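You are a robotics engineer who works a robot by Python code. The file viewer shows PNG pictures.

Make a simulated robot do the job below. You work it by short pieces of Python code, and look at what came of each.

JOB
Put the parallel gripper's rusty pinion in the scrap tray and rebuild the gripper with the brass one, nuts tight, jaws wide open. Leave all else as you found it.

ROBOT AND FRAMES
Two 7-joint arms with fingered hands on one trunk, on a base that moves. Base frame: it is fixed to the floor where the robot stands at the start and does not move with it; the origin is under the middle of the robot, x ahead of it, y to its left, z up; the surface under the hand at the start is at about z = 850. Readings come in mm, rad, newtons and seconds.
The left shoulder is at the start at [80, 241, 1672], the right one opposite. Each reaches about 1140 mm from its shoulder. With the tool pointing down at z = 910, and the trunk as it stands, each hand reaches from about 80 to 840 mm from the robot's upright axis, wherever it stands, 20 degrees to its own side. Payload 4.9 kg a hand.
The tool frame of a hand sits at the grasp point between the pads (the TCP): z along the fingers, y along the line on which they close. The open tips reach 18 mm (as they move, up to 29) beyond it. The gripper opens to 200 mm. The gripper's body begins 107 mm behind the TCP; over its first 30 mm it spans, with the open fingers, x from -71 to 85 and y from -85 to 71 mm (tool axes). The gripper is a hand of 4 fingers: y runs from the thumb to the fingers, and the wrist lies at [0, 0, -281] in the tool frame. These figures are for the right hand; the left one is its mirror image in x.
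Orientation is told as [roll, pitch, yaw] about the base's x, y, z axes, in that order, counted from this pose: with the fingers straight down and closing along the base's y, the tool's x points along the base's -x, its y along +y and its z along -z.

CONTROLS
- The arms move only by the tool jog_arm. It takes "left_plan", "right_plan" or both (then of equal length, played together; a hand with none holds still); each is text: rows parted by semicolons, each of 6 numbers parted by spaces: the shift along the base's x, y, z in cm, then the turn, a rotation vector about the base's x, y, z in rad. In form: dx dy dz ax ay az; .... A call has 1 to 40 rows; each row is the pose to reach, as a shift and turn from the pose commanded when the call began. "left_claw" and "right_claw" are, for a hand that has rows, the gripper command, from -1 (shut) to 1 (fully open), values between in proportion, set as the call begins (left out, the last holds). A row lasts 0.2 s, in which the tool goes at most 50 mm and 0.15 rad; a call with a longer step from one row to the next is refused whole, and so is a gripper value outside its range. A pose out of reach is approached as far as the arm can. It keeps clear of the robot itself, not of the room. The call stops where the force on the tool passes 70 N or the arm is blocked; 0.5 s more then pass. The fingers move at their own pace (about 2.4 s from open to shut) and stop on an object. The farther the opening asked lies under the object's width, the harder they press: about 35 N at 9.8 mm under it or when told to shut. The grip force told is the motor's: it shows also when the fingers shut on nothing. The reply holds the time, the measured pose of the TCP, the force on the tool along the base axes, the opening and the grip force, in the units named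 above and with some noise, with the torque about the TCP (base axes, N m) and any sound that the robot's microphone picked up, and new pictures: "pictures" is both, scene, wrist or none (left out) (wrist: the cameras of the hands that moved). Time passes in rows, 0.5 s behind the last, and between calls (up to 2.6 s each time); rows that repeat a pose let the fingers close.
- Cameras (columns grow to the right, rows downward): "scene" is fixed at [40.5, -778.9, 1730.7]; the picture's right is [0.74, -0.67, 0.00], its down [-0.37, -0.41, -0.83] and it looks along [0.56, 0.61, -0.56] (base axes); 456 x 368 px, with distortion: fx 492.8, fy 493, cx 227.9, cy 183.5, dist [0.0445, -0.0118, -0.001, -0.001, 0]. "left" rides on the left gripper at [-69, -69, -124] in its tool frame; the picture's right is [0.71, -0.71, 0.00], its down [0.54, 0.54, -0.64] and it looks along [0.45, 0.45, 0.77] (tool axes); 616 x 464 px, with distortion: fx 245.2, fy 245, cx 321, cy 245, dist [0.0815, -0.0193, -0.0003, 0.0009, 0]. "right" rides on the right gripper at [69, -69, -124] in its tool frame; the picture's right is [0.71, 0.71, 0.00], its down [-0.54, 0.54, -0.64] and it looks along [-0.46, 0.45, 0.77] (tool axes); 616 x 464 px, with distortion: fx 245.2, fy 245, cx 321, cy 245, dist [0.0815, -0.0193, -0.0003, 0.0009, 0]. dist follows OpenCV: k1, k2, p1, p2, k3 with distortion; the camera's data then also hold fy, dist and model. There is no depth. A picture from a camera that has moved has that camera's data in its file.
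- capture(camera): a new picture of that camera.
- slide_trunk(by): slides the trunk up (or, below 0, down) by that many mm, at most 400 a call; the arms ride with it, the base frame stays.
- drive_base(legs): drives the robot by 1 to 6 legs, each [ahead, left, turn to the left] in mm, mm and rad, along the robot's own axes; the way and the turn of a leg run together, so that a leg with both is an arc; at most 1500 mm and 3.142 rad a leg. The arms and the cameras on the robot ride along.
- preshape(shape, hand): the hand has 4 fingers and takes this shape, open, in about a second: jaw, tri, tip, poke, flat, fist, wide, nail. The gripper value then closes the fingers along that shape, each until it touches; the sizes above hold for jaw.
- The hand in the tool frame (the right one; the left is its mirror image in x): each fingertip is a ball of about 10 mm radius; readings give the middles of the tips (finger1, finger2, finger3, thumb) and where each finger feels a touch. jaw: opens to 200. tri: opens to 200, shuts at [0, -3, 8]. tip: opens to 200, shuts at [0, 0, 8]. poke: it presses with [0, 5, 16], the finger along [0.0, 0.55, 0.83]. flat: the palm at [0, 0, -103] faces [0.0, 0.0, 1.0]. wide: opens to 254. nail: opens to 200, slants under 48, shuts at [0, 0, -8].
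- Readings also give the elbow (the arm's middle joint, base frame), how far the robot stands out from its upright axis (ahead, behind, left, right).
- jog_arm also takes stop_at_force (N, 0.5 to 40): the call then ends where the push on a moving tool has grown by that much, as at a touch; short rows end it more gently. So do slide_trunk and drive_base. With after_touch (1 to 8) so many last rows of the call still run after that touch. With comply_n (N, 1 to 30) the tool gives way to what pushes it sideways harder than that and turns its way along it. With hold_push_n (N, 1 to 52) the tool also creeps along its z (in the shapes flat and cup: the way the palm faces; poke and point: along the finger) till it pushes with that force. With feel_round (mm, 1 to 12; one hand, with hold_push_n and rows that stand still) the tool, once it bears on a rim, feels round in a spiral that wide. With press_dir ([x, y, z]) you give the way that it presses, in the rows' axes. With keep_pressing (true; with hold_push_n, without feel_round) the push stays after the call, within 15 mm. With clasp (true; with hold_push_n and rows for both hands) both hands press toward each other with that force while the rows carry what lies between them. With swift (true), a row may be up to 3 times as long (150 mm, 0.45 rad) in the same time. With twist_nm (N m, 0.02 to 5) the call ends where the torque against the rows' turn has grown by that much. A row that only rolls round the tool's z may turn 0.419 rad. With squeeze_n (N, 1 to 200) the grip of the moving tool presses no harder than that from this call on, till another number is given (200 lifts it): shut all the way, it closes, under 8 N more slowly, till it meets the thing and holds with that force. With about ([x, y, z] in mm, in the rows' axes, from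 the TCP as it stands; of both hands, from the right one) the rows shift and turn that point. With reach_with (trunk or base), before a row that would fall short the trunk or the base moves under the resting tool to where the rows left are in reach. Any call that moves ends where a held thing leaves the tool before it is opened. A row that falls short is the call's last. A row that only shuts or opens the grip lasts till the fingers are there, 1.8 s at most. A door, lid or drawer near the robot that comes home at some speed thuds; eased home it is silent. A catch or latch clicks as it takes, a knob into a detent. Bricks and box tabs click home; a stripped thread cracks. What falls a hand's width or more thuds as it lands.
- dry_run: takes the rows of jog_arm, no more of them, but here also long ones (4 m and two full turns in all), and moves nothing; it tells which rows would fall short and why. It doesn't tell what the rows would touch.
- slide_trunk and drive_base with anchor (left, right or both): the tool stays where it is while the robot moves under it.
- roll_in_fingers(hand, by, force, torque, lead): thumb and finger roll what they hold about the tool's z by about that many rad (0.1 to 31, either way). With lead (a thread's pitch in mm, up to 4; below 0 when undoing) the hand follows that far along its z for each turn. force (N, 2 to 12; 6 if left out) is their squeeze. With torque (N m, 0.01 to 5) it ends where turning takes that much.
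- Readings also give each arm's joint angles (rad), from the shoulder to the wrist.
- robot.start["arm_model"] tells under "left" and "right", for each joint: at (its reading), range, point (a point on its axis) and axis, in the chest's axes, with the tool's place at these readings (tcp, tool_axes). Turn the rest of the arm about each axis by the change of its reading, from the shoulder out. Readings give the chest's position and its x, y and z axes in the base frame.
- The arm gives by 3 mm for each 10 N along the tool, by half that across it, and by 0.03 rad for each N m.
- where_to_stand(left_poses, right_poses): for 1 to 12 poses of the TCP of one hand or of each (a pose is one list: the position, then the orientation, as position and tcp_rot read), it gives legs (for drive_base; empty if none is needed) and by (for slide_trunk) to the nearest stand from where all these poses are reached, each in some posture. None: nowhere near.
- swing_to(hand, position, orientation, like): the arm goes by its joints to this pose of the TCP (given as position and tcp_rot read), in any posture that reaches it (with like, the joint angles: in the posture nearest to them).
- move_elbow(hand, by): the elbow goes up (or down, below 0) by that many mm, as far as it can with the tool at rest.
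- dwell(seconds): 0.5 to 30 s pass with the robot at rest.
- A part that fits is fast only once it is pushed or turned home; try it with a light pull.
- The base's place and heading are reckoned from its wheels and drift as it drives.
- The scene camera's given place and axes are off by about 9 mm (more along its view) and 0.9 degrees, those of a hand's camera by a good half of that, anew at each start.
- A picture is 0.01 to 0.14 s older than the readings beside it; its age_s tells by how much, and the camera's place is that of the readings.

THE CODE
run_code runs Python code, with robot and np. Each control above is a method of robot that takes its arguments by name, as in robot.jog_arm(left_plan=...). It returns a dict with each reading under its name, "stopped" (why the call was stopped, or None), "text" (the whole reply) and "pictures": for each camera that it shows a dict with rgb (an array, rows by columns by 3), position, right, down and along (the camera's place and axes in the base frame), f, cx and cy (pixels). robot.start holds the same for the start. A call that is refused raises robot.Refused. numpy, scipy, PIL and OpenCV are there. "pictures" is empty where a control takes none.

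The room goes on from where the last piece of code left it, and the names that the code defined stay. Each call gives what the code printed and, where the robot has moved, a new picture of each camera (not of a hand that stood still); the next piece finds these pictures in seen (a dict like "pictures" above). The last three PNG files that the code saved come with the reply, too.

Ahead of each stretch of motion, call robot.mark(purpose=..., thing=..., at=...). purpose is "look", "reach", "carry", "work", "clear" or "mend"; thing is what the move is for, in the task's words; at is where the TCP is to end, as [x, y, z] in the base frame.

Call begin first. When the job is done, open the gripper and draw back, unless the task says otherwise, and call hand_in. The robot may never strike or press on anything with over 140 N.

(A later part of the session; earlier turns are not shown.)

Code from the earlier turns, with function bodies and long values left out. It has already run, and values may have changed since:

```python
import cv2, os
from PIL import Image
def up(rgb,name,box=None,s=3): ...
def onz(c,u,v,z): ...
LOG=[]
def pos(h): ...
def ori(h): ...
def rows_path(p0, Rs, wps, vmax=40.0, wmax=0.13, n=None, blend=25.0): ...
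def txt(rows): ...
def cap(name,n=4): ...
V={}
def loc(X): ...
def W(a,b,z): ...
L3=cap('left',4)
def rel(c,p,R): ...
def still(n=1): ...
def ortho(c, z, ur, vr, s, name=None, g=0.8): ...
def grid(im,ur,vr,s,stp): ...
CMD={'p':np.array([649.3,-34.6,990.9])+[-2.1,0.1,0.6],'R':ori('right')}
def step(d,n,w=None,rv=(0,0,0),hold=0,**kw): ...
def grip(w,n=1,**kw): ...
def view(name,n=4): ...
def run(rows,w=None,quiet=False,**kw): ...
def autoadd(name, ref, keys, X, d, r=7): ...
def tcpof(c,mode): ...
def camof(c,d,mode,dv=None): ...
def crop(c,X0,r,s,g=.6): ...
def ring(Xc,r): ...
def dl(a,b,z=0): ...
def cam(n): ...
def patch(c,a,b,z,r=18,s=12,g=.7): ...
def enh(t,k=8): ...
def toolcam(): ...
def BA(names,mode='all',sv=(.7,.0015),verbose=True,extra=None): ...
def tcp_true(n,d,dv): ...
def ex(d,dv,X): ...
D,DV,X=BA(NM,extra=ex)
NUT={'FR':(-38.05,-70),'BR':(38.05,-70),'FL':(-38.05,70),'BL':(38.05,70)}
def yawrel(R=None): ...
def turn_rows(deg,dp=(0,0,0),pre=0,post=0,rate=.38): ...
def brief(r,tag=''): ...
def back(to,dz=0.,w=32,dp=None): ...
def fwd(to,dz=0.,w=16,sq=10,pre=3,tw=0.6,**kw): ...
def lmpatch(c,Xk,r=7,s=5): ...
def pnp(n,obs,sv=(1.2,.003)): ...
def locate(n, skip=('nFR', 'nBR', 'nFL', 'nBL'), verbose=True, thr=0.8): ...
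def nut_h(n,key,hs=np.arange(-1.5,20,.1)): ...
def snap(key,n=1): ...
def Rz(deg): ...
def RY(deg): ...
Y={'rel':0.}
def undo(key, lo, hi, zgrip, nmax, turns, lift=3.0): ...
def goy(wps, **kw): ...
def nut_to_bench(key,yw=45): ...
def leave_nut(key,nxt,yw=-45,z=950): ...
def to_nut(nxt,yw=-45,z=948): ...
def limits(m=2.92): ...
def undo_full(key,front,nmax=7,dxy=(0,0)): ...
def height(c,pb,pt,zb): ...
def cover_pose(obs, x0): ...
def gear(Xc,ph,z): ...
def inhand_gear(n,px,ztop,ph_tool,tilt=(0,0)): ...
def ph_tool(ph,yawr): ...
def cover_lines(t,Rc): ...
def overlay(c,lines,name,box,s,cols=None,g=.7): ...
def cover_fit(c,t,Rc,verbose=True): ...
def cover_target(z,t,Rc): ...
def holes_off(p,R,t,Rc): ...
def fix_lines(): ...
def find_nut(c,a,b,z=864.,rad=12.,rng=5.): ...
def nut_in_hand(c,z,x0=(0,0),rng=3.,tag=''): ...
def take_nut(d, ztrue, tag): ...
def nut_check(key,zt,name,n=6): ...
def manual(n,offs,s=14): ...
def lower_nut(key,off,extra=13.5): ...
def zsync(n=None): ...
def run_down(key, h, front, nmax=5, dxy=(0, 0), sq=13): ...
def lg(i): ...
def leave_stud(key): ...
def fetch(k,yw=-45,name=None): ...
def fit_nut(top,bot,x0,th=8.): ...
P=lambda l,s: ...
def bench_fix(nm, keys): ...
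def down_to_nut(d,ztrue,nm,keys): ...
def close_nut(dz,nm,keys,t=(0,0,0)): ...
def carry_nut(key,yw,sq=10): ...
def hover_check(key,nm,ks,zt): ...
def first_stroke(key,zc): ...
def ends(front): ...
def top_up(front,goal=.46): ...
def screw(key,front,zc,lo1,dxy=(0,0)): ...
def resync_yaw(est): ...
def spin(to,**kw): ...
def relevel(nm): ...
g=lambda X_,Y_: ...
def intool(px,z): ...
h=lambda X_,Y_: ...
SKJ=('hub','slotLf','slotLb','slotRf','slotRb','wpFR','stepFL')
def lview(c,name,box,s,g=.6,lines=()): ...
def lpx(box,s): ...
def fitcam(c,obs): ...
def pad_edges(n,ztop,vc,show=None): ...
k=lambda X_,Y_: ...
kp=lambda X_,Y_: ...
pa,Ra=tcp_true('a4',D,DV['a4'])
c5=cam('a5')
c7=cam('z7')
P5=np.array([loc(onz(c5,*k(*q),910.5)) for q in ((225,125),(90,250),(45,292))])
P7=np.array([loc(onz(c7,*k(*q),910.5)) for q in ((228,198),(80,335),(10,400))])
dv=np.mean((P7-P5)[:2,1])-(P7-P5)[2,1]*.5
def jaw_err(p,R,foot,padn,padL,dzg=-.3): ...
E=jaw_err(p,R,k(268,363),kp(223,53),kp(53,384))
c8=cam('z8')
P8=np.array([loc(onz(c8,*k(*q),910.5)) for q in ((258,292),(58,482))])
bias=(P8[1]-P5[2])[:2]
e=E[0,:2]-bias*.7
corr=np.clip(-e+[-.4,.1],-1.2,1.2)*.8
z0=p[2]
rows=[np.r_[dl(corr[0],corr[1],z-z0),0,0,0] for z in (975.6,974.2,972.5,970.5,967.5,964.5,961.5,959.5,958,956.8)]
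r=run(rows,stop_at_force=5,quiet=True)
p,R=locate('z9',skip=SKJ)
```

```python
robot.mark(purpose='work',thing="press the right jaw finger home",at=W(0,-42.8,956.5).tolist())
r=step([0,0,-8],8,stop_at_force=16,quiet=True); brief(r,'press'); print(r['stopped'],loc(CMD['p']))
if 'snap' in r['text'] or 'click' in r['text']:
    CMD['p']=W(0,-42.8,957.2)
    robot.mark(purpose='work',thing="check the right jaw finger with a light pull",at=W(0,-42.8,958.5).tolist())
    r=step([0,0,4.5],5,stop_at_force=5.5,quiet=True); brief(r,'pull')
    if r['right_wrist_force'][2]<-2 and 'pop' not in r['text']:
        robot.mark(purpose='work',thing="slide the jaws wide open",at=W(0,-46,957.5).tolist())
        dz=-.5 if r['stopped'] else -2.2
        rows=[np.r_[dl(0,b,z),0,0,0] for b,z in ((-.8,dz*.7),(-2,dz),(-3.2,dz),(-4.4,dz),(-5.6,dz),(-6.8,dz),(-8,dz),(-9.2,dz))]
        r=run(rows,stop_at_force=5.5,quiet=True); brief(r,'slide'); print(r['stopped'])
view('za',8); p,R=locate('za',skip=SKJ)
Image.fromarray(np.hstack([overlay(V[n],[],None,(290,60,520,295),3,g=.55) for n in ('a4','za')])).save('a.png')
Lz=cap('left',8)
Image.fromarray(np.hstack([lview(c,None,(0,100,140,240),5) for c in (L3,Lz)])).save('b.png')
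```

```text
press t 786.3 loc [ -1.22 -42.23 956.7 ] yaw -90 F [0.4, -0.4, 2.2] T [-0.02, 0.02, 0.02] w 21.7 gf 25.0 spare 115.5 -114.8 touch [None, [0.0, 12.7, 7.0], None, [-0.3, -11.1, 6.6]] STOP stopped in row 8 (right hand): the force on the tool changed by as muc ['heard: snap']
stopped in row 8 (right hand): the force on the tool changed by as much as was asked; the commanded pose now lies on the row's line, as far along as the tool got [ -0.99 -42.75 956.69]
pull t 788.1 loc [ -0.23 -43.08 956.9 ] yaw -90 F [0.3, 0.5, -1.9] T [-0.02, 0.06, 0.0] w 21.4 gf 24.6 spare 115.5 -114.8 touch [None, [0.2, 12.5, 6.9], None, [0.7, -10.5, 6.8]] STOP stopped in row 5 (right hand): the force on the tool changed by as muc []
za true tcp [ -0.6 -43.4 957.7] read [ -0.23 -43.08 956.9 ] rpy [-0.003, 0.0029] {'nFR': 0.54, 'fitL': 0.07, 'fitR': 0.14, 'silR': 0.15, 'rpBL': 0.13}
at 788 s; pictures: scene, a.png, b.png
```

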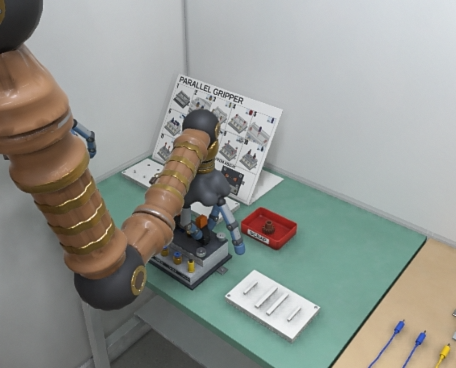

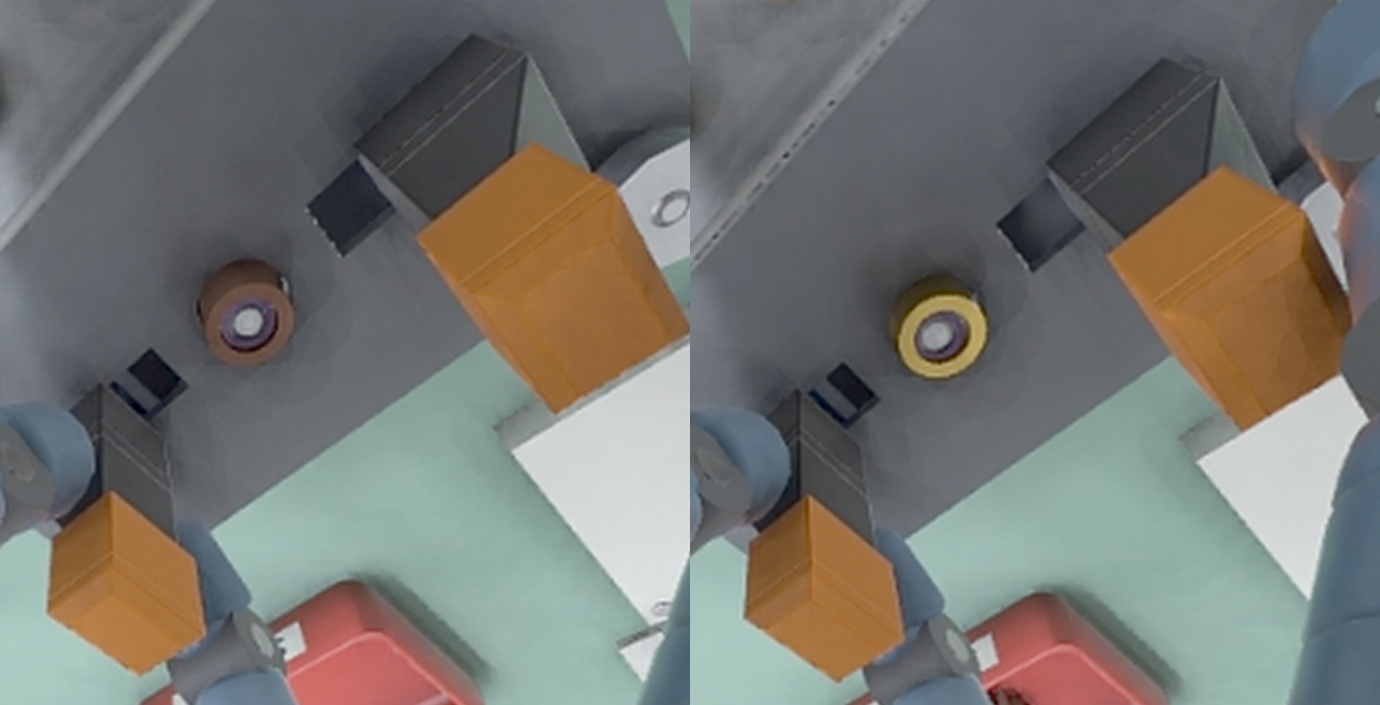

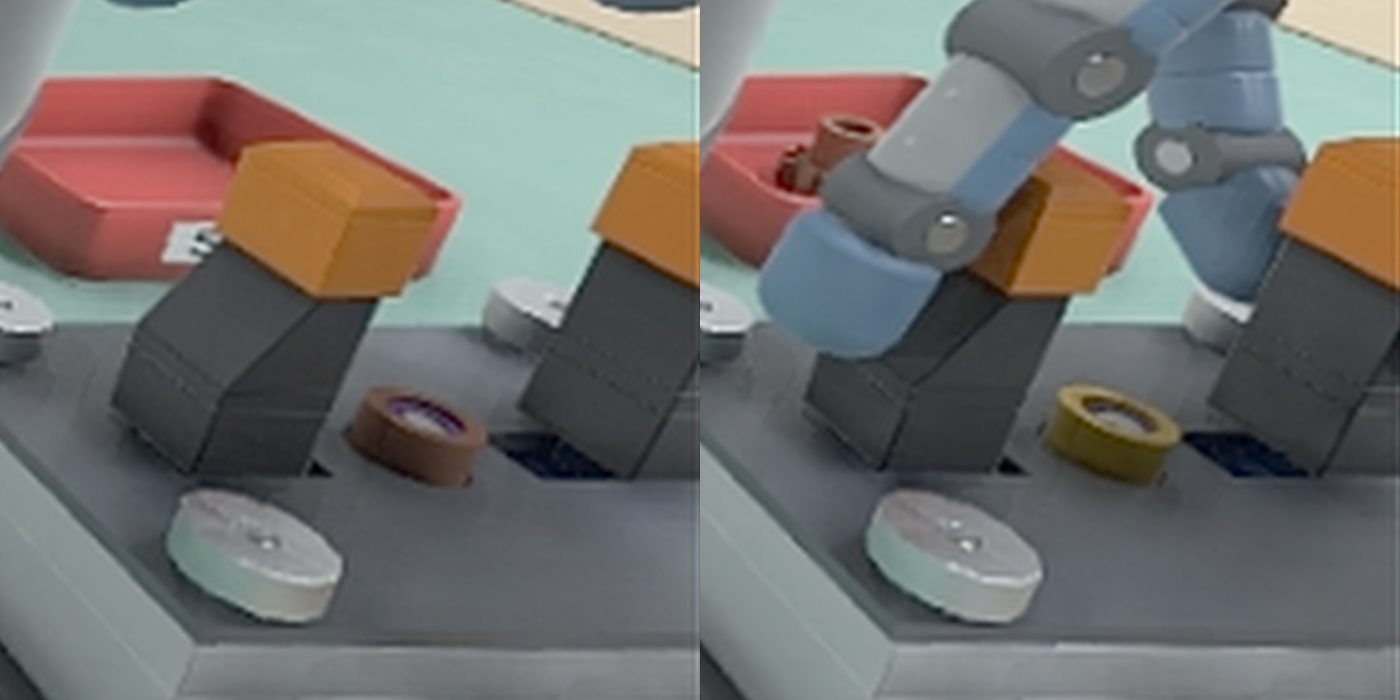

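```python
CMD['p']=W(-.5,-43.3,957.7)
robot.mark(purpose='work',thing="slide the jaws wide open",at=W(-.5,-46.5,957.3).tolist())
rows=[np.r_[dl(0,b,z),0,0,0] for b,z in ((-.8,-.5),(-2,-.8),(-3.2,-.8),(-4.4,-.8),(-5.6,-.8),(-6.8,-.8),(-8,-.8),(-9.2,-.8))]
r=run(rows,stop_at_force=5,quiet=True); brief(r,'slide'); print(r['stopped'])
view('zb',8); p,R=locate('zb',skip=SKJ)
Image.fromarray(np.hstack([overlay(V[n],[],None,(290,60,540,295),3,g=.55) for n in ('a4','zb')])).save('a.png')
Lz=cap('left',8)
Image.fromarray(np.hstack([lview(c,None,(0,100,140,240),5) for c in (L3,Lz)])).save('b.png')
```

```text
slide t 790.2 loc [  0.33 -47.51 957.6 ] yaw -90 F [-0.8, 2.8, -1.6] T [0.08, 0.03, -0.02] w 21.4 gf 25.3 spare 116.0 -114.8 touch [[95.3, 0.6, -29.1], [0.0, 13.4, 6.2], None, [0.1, -10.2, 7.2]] STOP stopped in row 8 (right hand): the force on the tool changed by as muc []
stopped in row 8 (right hand): the force on the tool changed by as much as was asked; the commanded pose now lies on the row's line, as far along as the tool got
zb true tcp [ -0.6 -47.9 957.2] read [  0.33 -47.51 957.6 ] rpy [-0.0032, 0.0053] {'nFR': 0.14, 'fitL': 0.06, 'fitR': 0.18, 'silR': 0.05, 'rpBL': 0.1}
at 790 s; pictures: scene, right, a.png, b.png
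```

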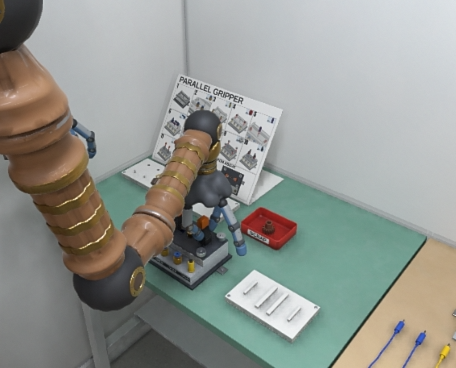

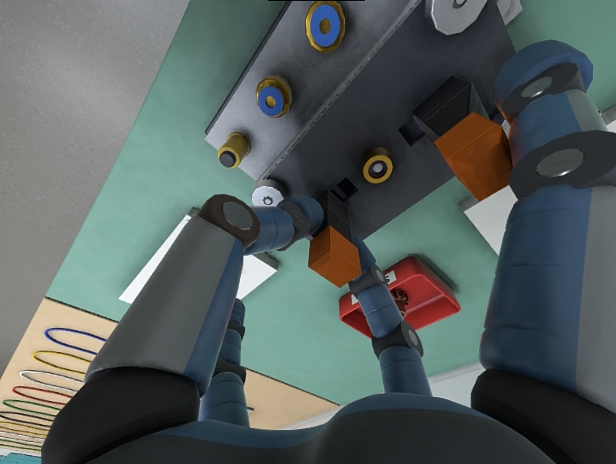

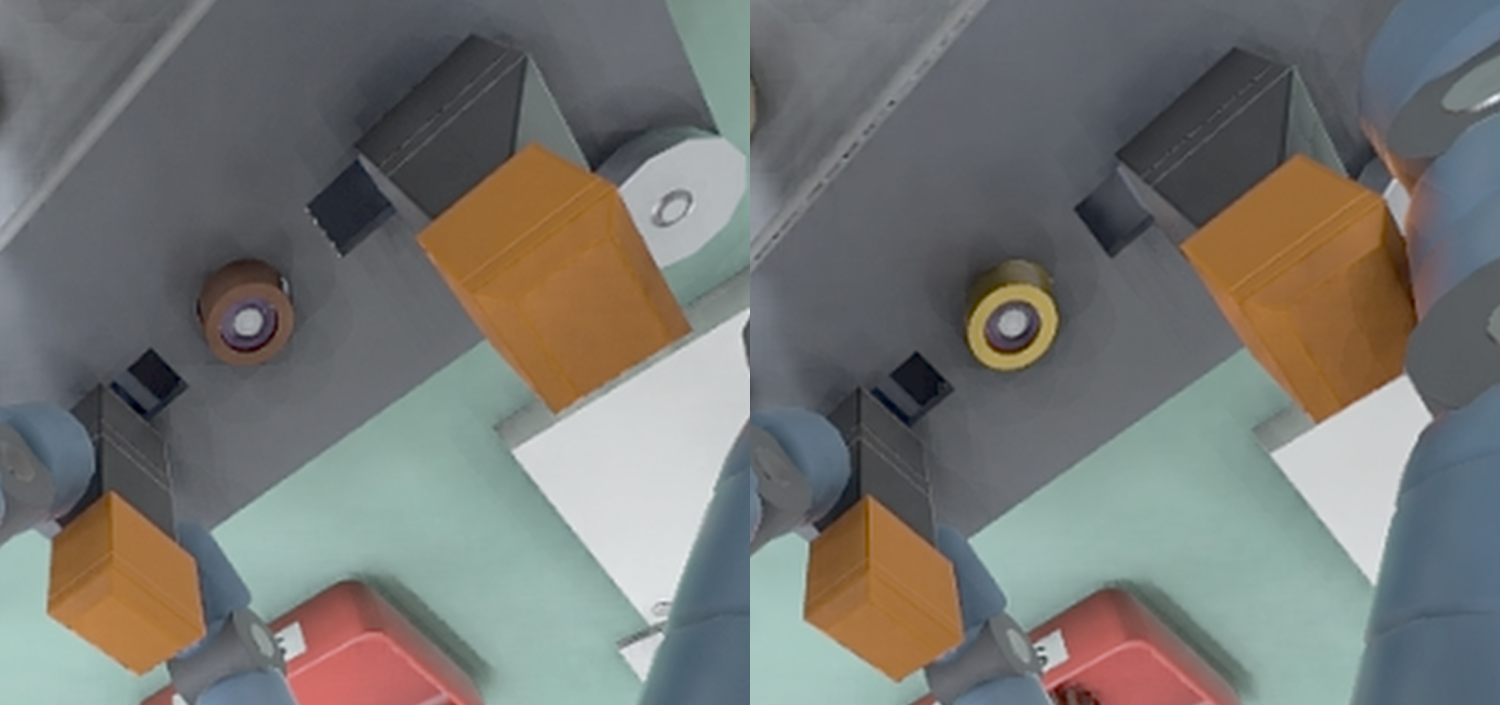

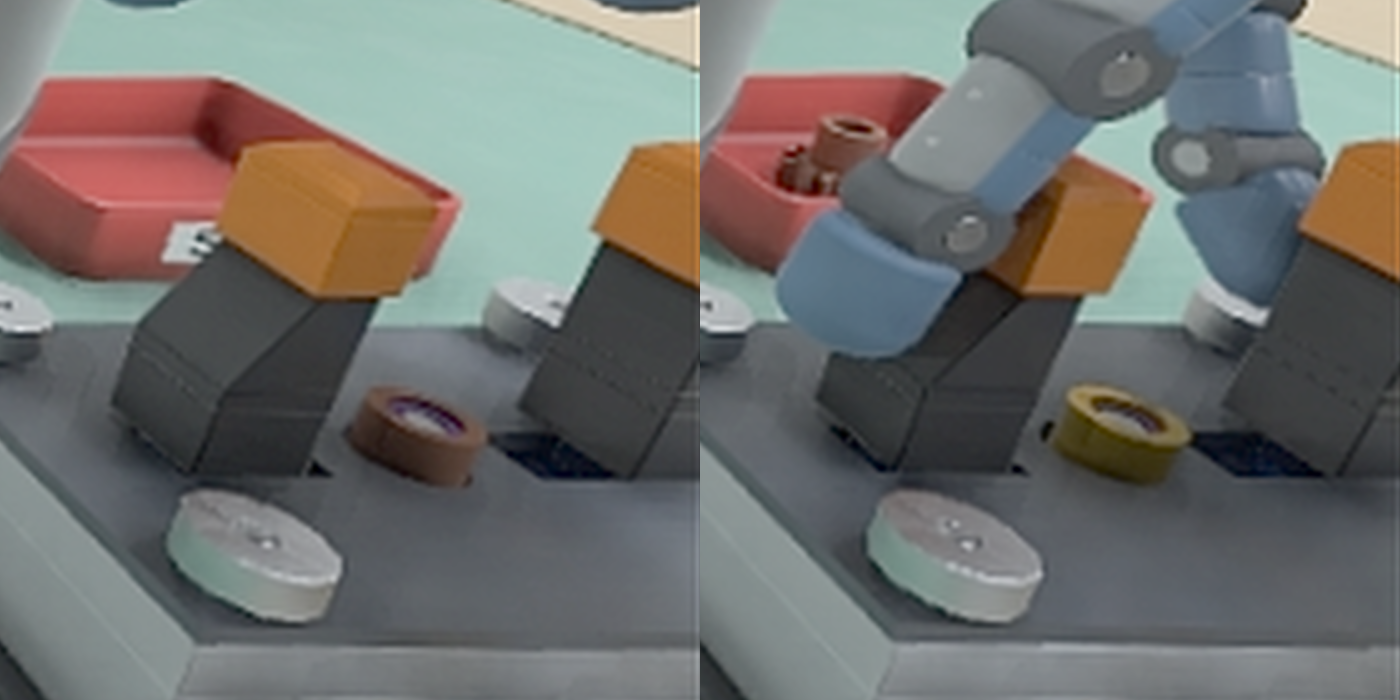

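```python
CMD['p']=W(-.5,-48.5,957.3)
robot.mark(purpose='clear',thing="right jaw finger",at=W(0,-5,990).tolist())
r=run([np.r_[dl(a,b,z),0,0,0] for a,b,z in ((0,.5,0),(0,1,0),(0,1,1),(.3,4,8),(.5,16,20),(.5,32,28),(.5,42,30))],w=52,quiet=True); brief(r,'up')
view('zc',8); p,R=locate('zc',skip=SKJ)
up(V['zc']['rgb'],'a.png',(0,0,616,464),2)
Lz=cap('left',8)
Image.fromarray(np.hstack([lview(c,None,(0,100,140,240),5) for c in (L3,Lz)])).save('b.png')
im=grid(ortho(cam('zc'),917.,(-25,25),(-70,70),9,g=.5),(-25,25),(-70,70),9,5); im0=grid(ortho(cam('a5'),917.,(-25,25),(-70,70),9,g=.5),(-25,25),(-70,70),9,5); Image.fromarray(np.vstack([im0,im])).save('c.png')
```

```text
up t 793.1 loc [ -0.5   -5.75 987.  ] yaw -90 F [0.2, 0.9, 0.9] T [0.02, -0.05, -0.03] w 52.9 gf 0.0 spare 145.1 -146.1 touch None  []
zc true tcp [  0.1  -6.8 986.9] read [ -0.5   -5.75 987.  ] rpy [-0.0011, -0.0001] {'nBL': 0.37, 'fitL': 0.03, 'fitR': 0.03, 'wpscr': 0.31, 'tabL': 0.37, 'chBR': 0.26, 'rpBL': 0.17}
at 793 s; pictures: scene, right, a.png, b.png, c.png
```

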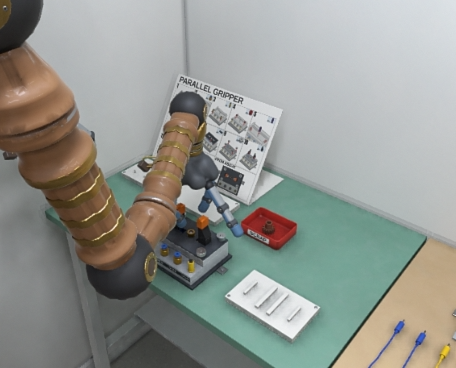

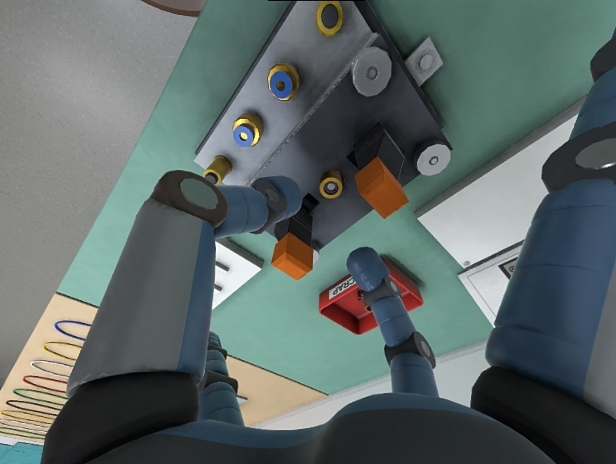

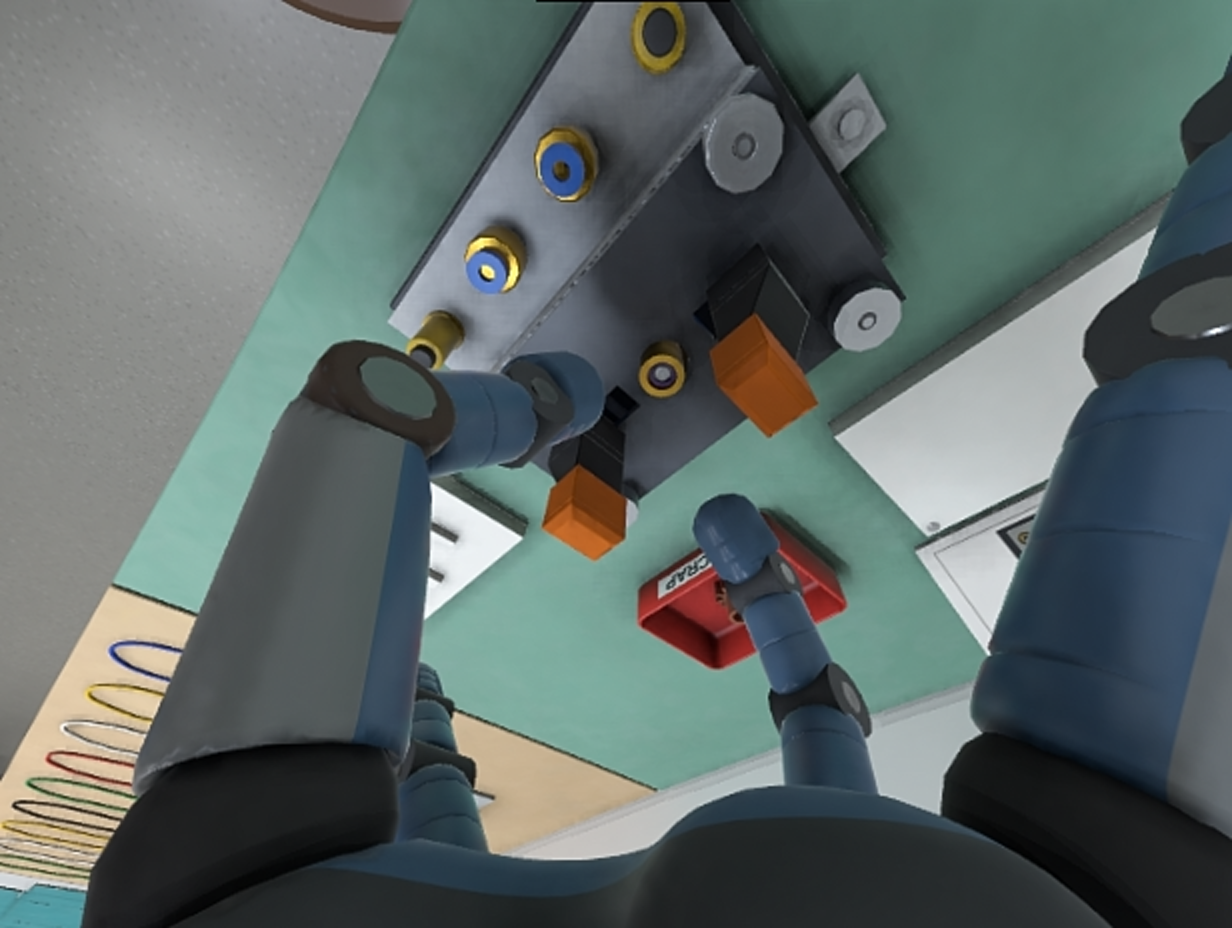

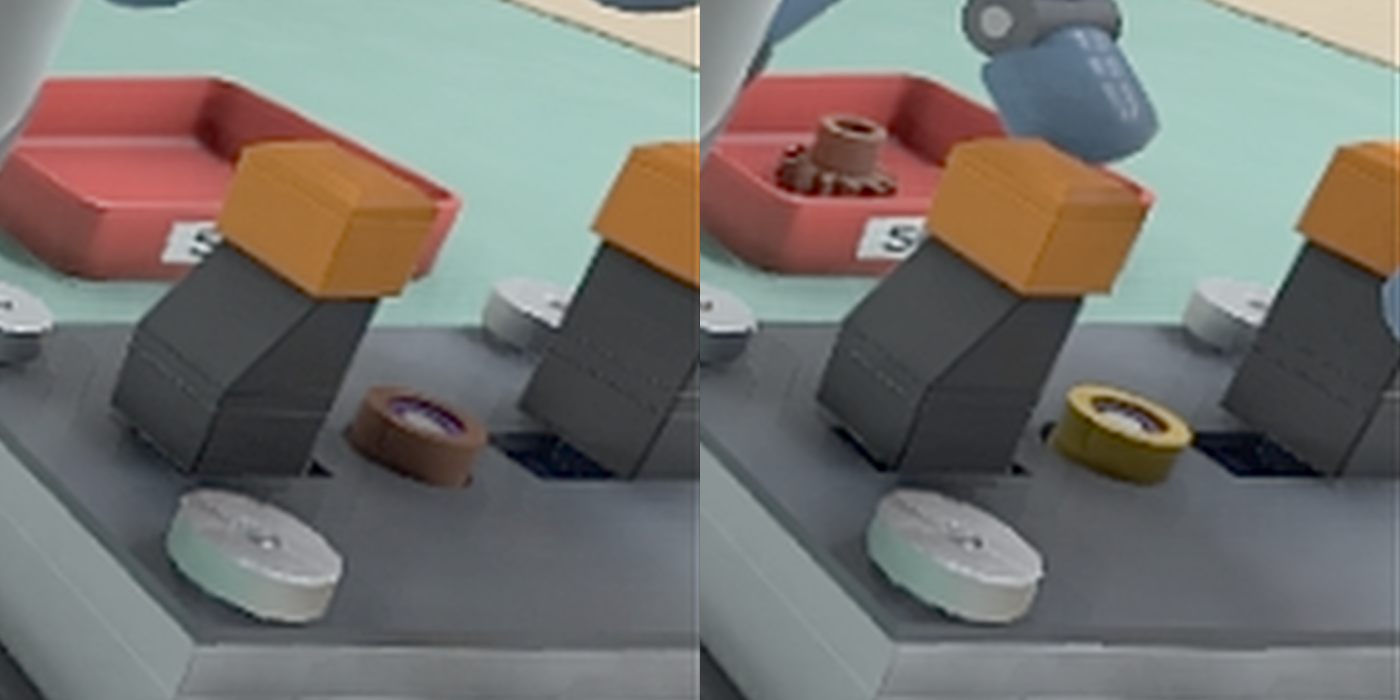

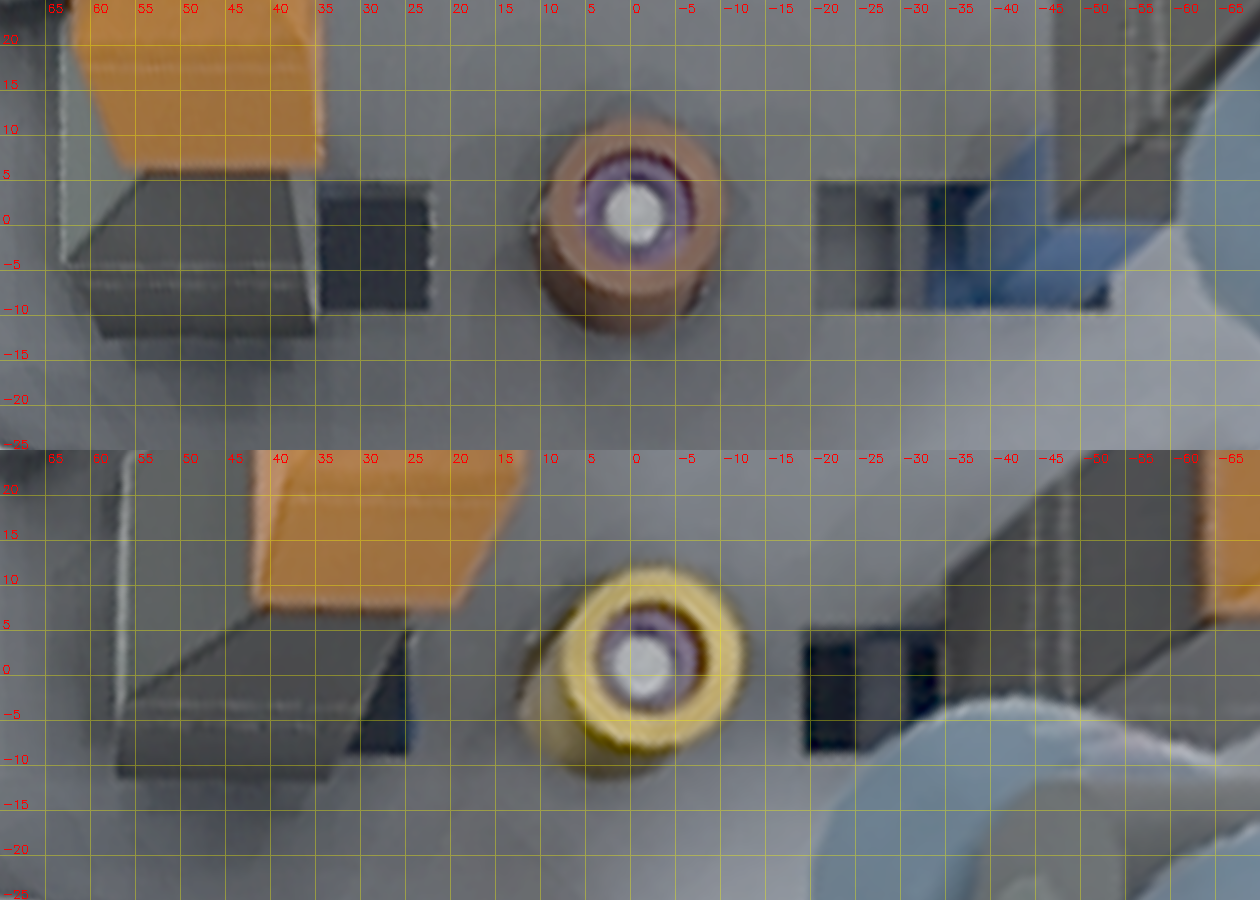

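```python
CMD['p']=W(0,-6.4,987)
robot.mark(purpose='work',thing="push the left jaw wide open",at=W(0,23,984).tolist())
r=run([np.r_[dl(0,b,z),0,0,0] for b,z in ((3,-1),(9,-2.5),(15,-3),(19,-3),(21,-3))],w=3,quiet=True); brief(r,'close'); print(r['right_fingertips'])
rows=[np.r_[dl(0,b,0),0,0,0] for b in (2,4,5.5,7,8.2,9.4,10.6,11.8,13,14.2,15.4)]
r=run(rows,stop_at_force=3.5,quiet=True); brief(r,'push'); print(r['stopped'])
view('zd',6); p,R=locate('zd',skip=SKJ)
Lz=cap('left',8)
Image.fromarray(np.hstack([lview(c,None,(0,100,140,240),5) for c in (L3,Lz)])).save('b.png')
```

```text
close t 794.6 loc [  0.4   14.84 984.4 ] yaw -90 F [0.1, 0.2, 0.5] T [0.0, 0.01, -0.01] w 15.7 gf 0.0 spare 145.1 -146.1 touch None  []
[[145.1, 0.1, -13.0], [-0.7, 19.6, 7.4], [-146.1, -0.2, -12.7], [0.2, -16.3, 7.6]]
push t 797.4 loc [ -0.59  27.32 983.8 ] yaw -90 F [-0.2, -2.3, 0.6] T [0.03, 0.0, -0.03] w 0.0 gf 18.6 spare 128.1 -115.4 touch None STOP stopped in row 10 (right hand): the force on the tool changed by as mu []
stopped in row 10 (right hand): the force on the tool changed by as much as was asked; the commanded pose now lies on the row's line, as far along as the tool got
zd true tcp [ -0.6  26.2 984.2] read [ -0.59  27.32 983.8 ] rpy [-0.0007, -0.0009] {'nBL': 0.19, 'fitL': 0.34, 'silL': 0.15, 'silR': 0.27, 'wpscr': 0.09, 'tabL': 0.25, 'chBR': 0.15}
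at 797 s; pictures: scene, right, b.png
```

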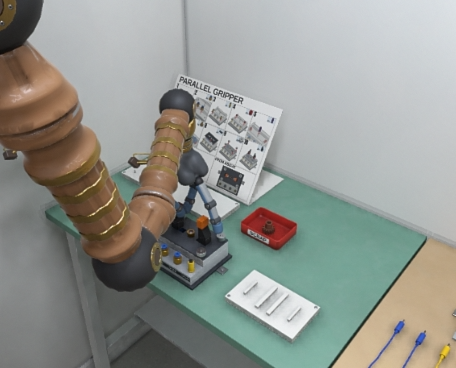

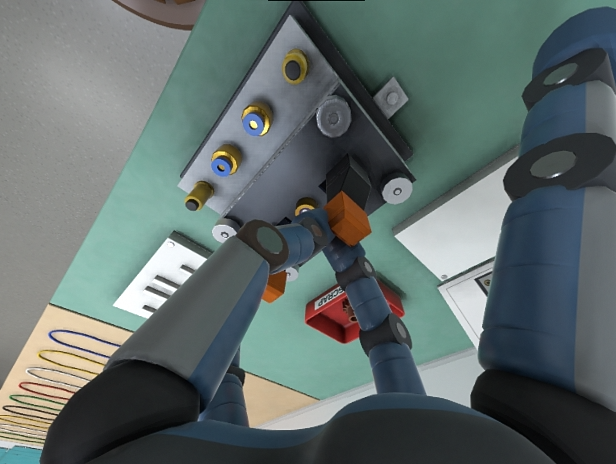

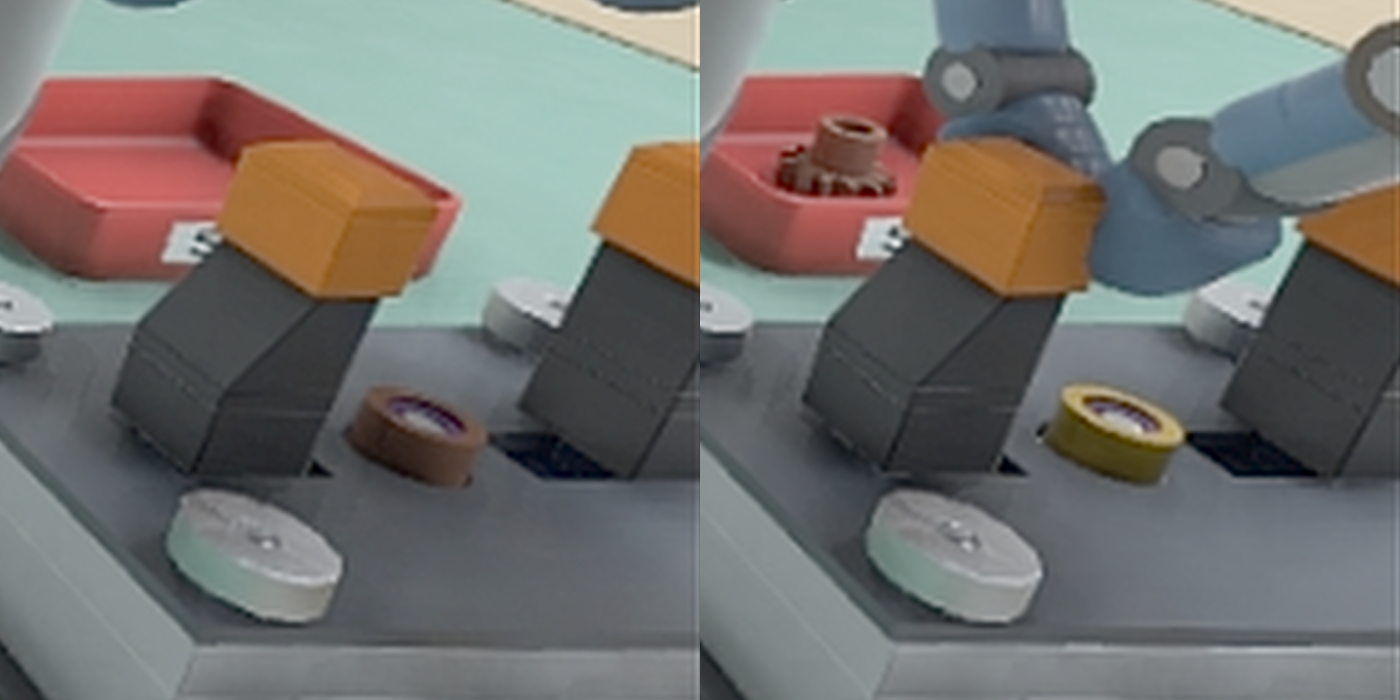

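```python
S=cap('scene',4)
for q in ((46,214),(86,187),(150,157),(186,163),(262,163)): print(q,np.round(onz(S,*q,850)))
Rl=ori('left'); pl=pos('left')
print('open left tips',np.round([pl+Rl@np.array(t) for t in ([120,0,8],[-120,0,8],[0,120,8],[0,-120,8],[120,0,-40],[-120,0,-40],[0,120,-40],[0,-120,-40])]))
for i in range(0,6): print(LOG[i]['t'],LOG[i]['left_position'],LOG[i]['left_width'])
up(cap('left',3)['rgb'],'a.png',(0,0,616,464),2)
```

```text
(46, 214) [422. 431. 850.]
(86, 187) [577. 479. 850.]
(150, 157) [833. 497. 850.]
(186, 163) [901. 382. 850.]
(262, 163) [1093.  207.  850.]
open left tips [[ 562.  400. 1105.]
 [ 437.  211. 1026.]
 [ 586.  232. 1105.]
 [ 414.  379. 1025.]
 [ 540.  397. 1147.]
 [ 415.  208. 1068.]
 [ 564.  229. 1147.]
 [ 391.  376. 1068.]]
4.5 [793.4, 282.3, 1095.3] 199.9
7.4 [793.6, 284.0, 1094.7] 199.9
8.7 [793.3, 284.2, 1094.9] 199.9
12.3 [495.1, 305.4, 1071.5] 50.9
13.2 [495.4, 305.4, 1071.4] 49.2
16.3 [495.3, 305.5, 1071.4] 49.2
at 797 s; pictures: a.png
```

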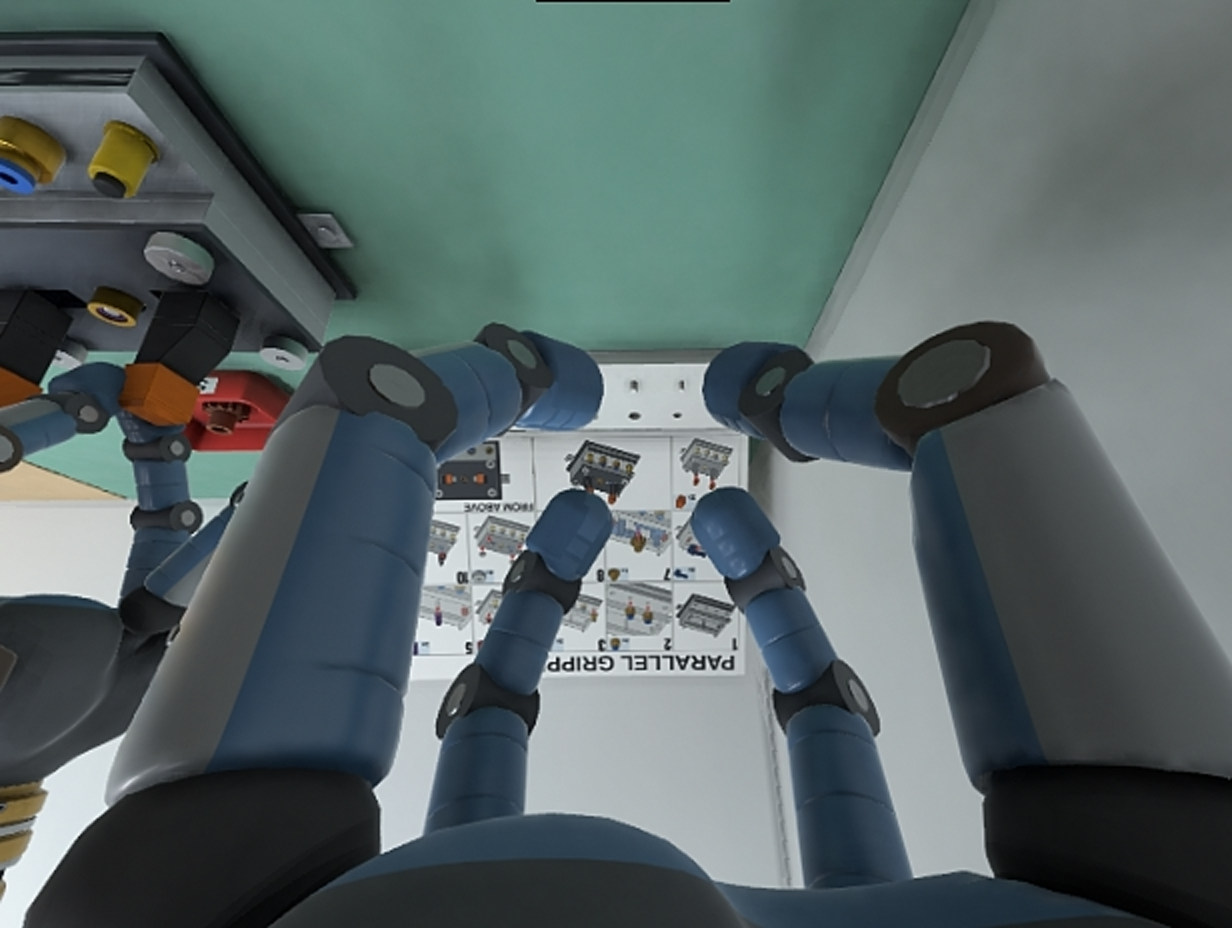

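```python
CMD['p']=W(-.5,26.8,984)
robot.mark(purpose='clear',thing="the rebuilt gripper",at=W(-70,-120,1085).tolist())
rows=rows_path(CMD['p'],CMD['R'],[(W(0,12,990),RY(-90)),(W(0,6,1052),RY(-90)),(W(-70,-120,1085),RY(-65))],vmax=26,blend=16)
r=run(rows,w=200,quiet=True,left_plan=txt(np.zeros_like(rows)),left_claw=1.0); Y['rel']=-65; brief(r,'back'); print(r['left_width'],r['left_wrist_force'])
view('ze',10); p,R=locate('ze',skip=SKJ)
up(V['ze']['rgb'],'a.png',(0,0,616,464),2)
S=cap('scene',8); S0r=robot.start['pictures']['scene']['rgb']
Image.fromarray(np.vstack([cv2.resize(im[150:350,100:420],None,fx=4,fy=4,interpolation=cv2.INTER_CUBIC) for im in (S0r,S['rgb'])])).save('b.png')
Lz=cap('left',8)
Image.fromarray(np.hstack([lview(c,None,(0,100,140,240),5) for c in (L3,Lz)])).save('c.png')
for k_ in NUT: print(k_,nut_h('ze',k_))
```

```text
back t 800.4 loc [ -70.52 -119.67 1085.9 ] yaw -65 F [-0.5, -0.3, 0.0] T [0.0, 0.01, 0.04] w 199.1 gf 0.1 spare 146.5 -146.4 touch None  []
199.6 [0.1, 0.3, 0.2]
ze true tcp [ -69.9 -121.2 1086.2] read [ -70.52 -119.67 1085.9 ] rpy [-0.0023, 0.0034] {'nFL': 0.23, 'nFR': 0.26, 'nBR': 0.15, 'fitL': 0.11, 'fitR': 0.31, 'tabR': 0.16, 'silL': 0.14, 'silR': 0.45, 'wpscr': 0.09, 'chBR': 0.28, 'rpBL': 0.36}
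FR (-0.2, 33)
BR (-0.2, 27)
FL (-0.5, 26)
BL (15.8, 5)
at 800 s; pictures: scene, right, left, a.png, b.png, c.png
```

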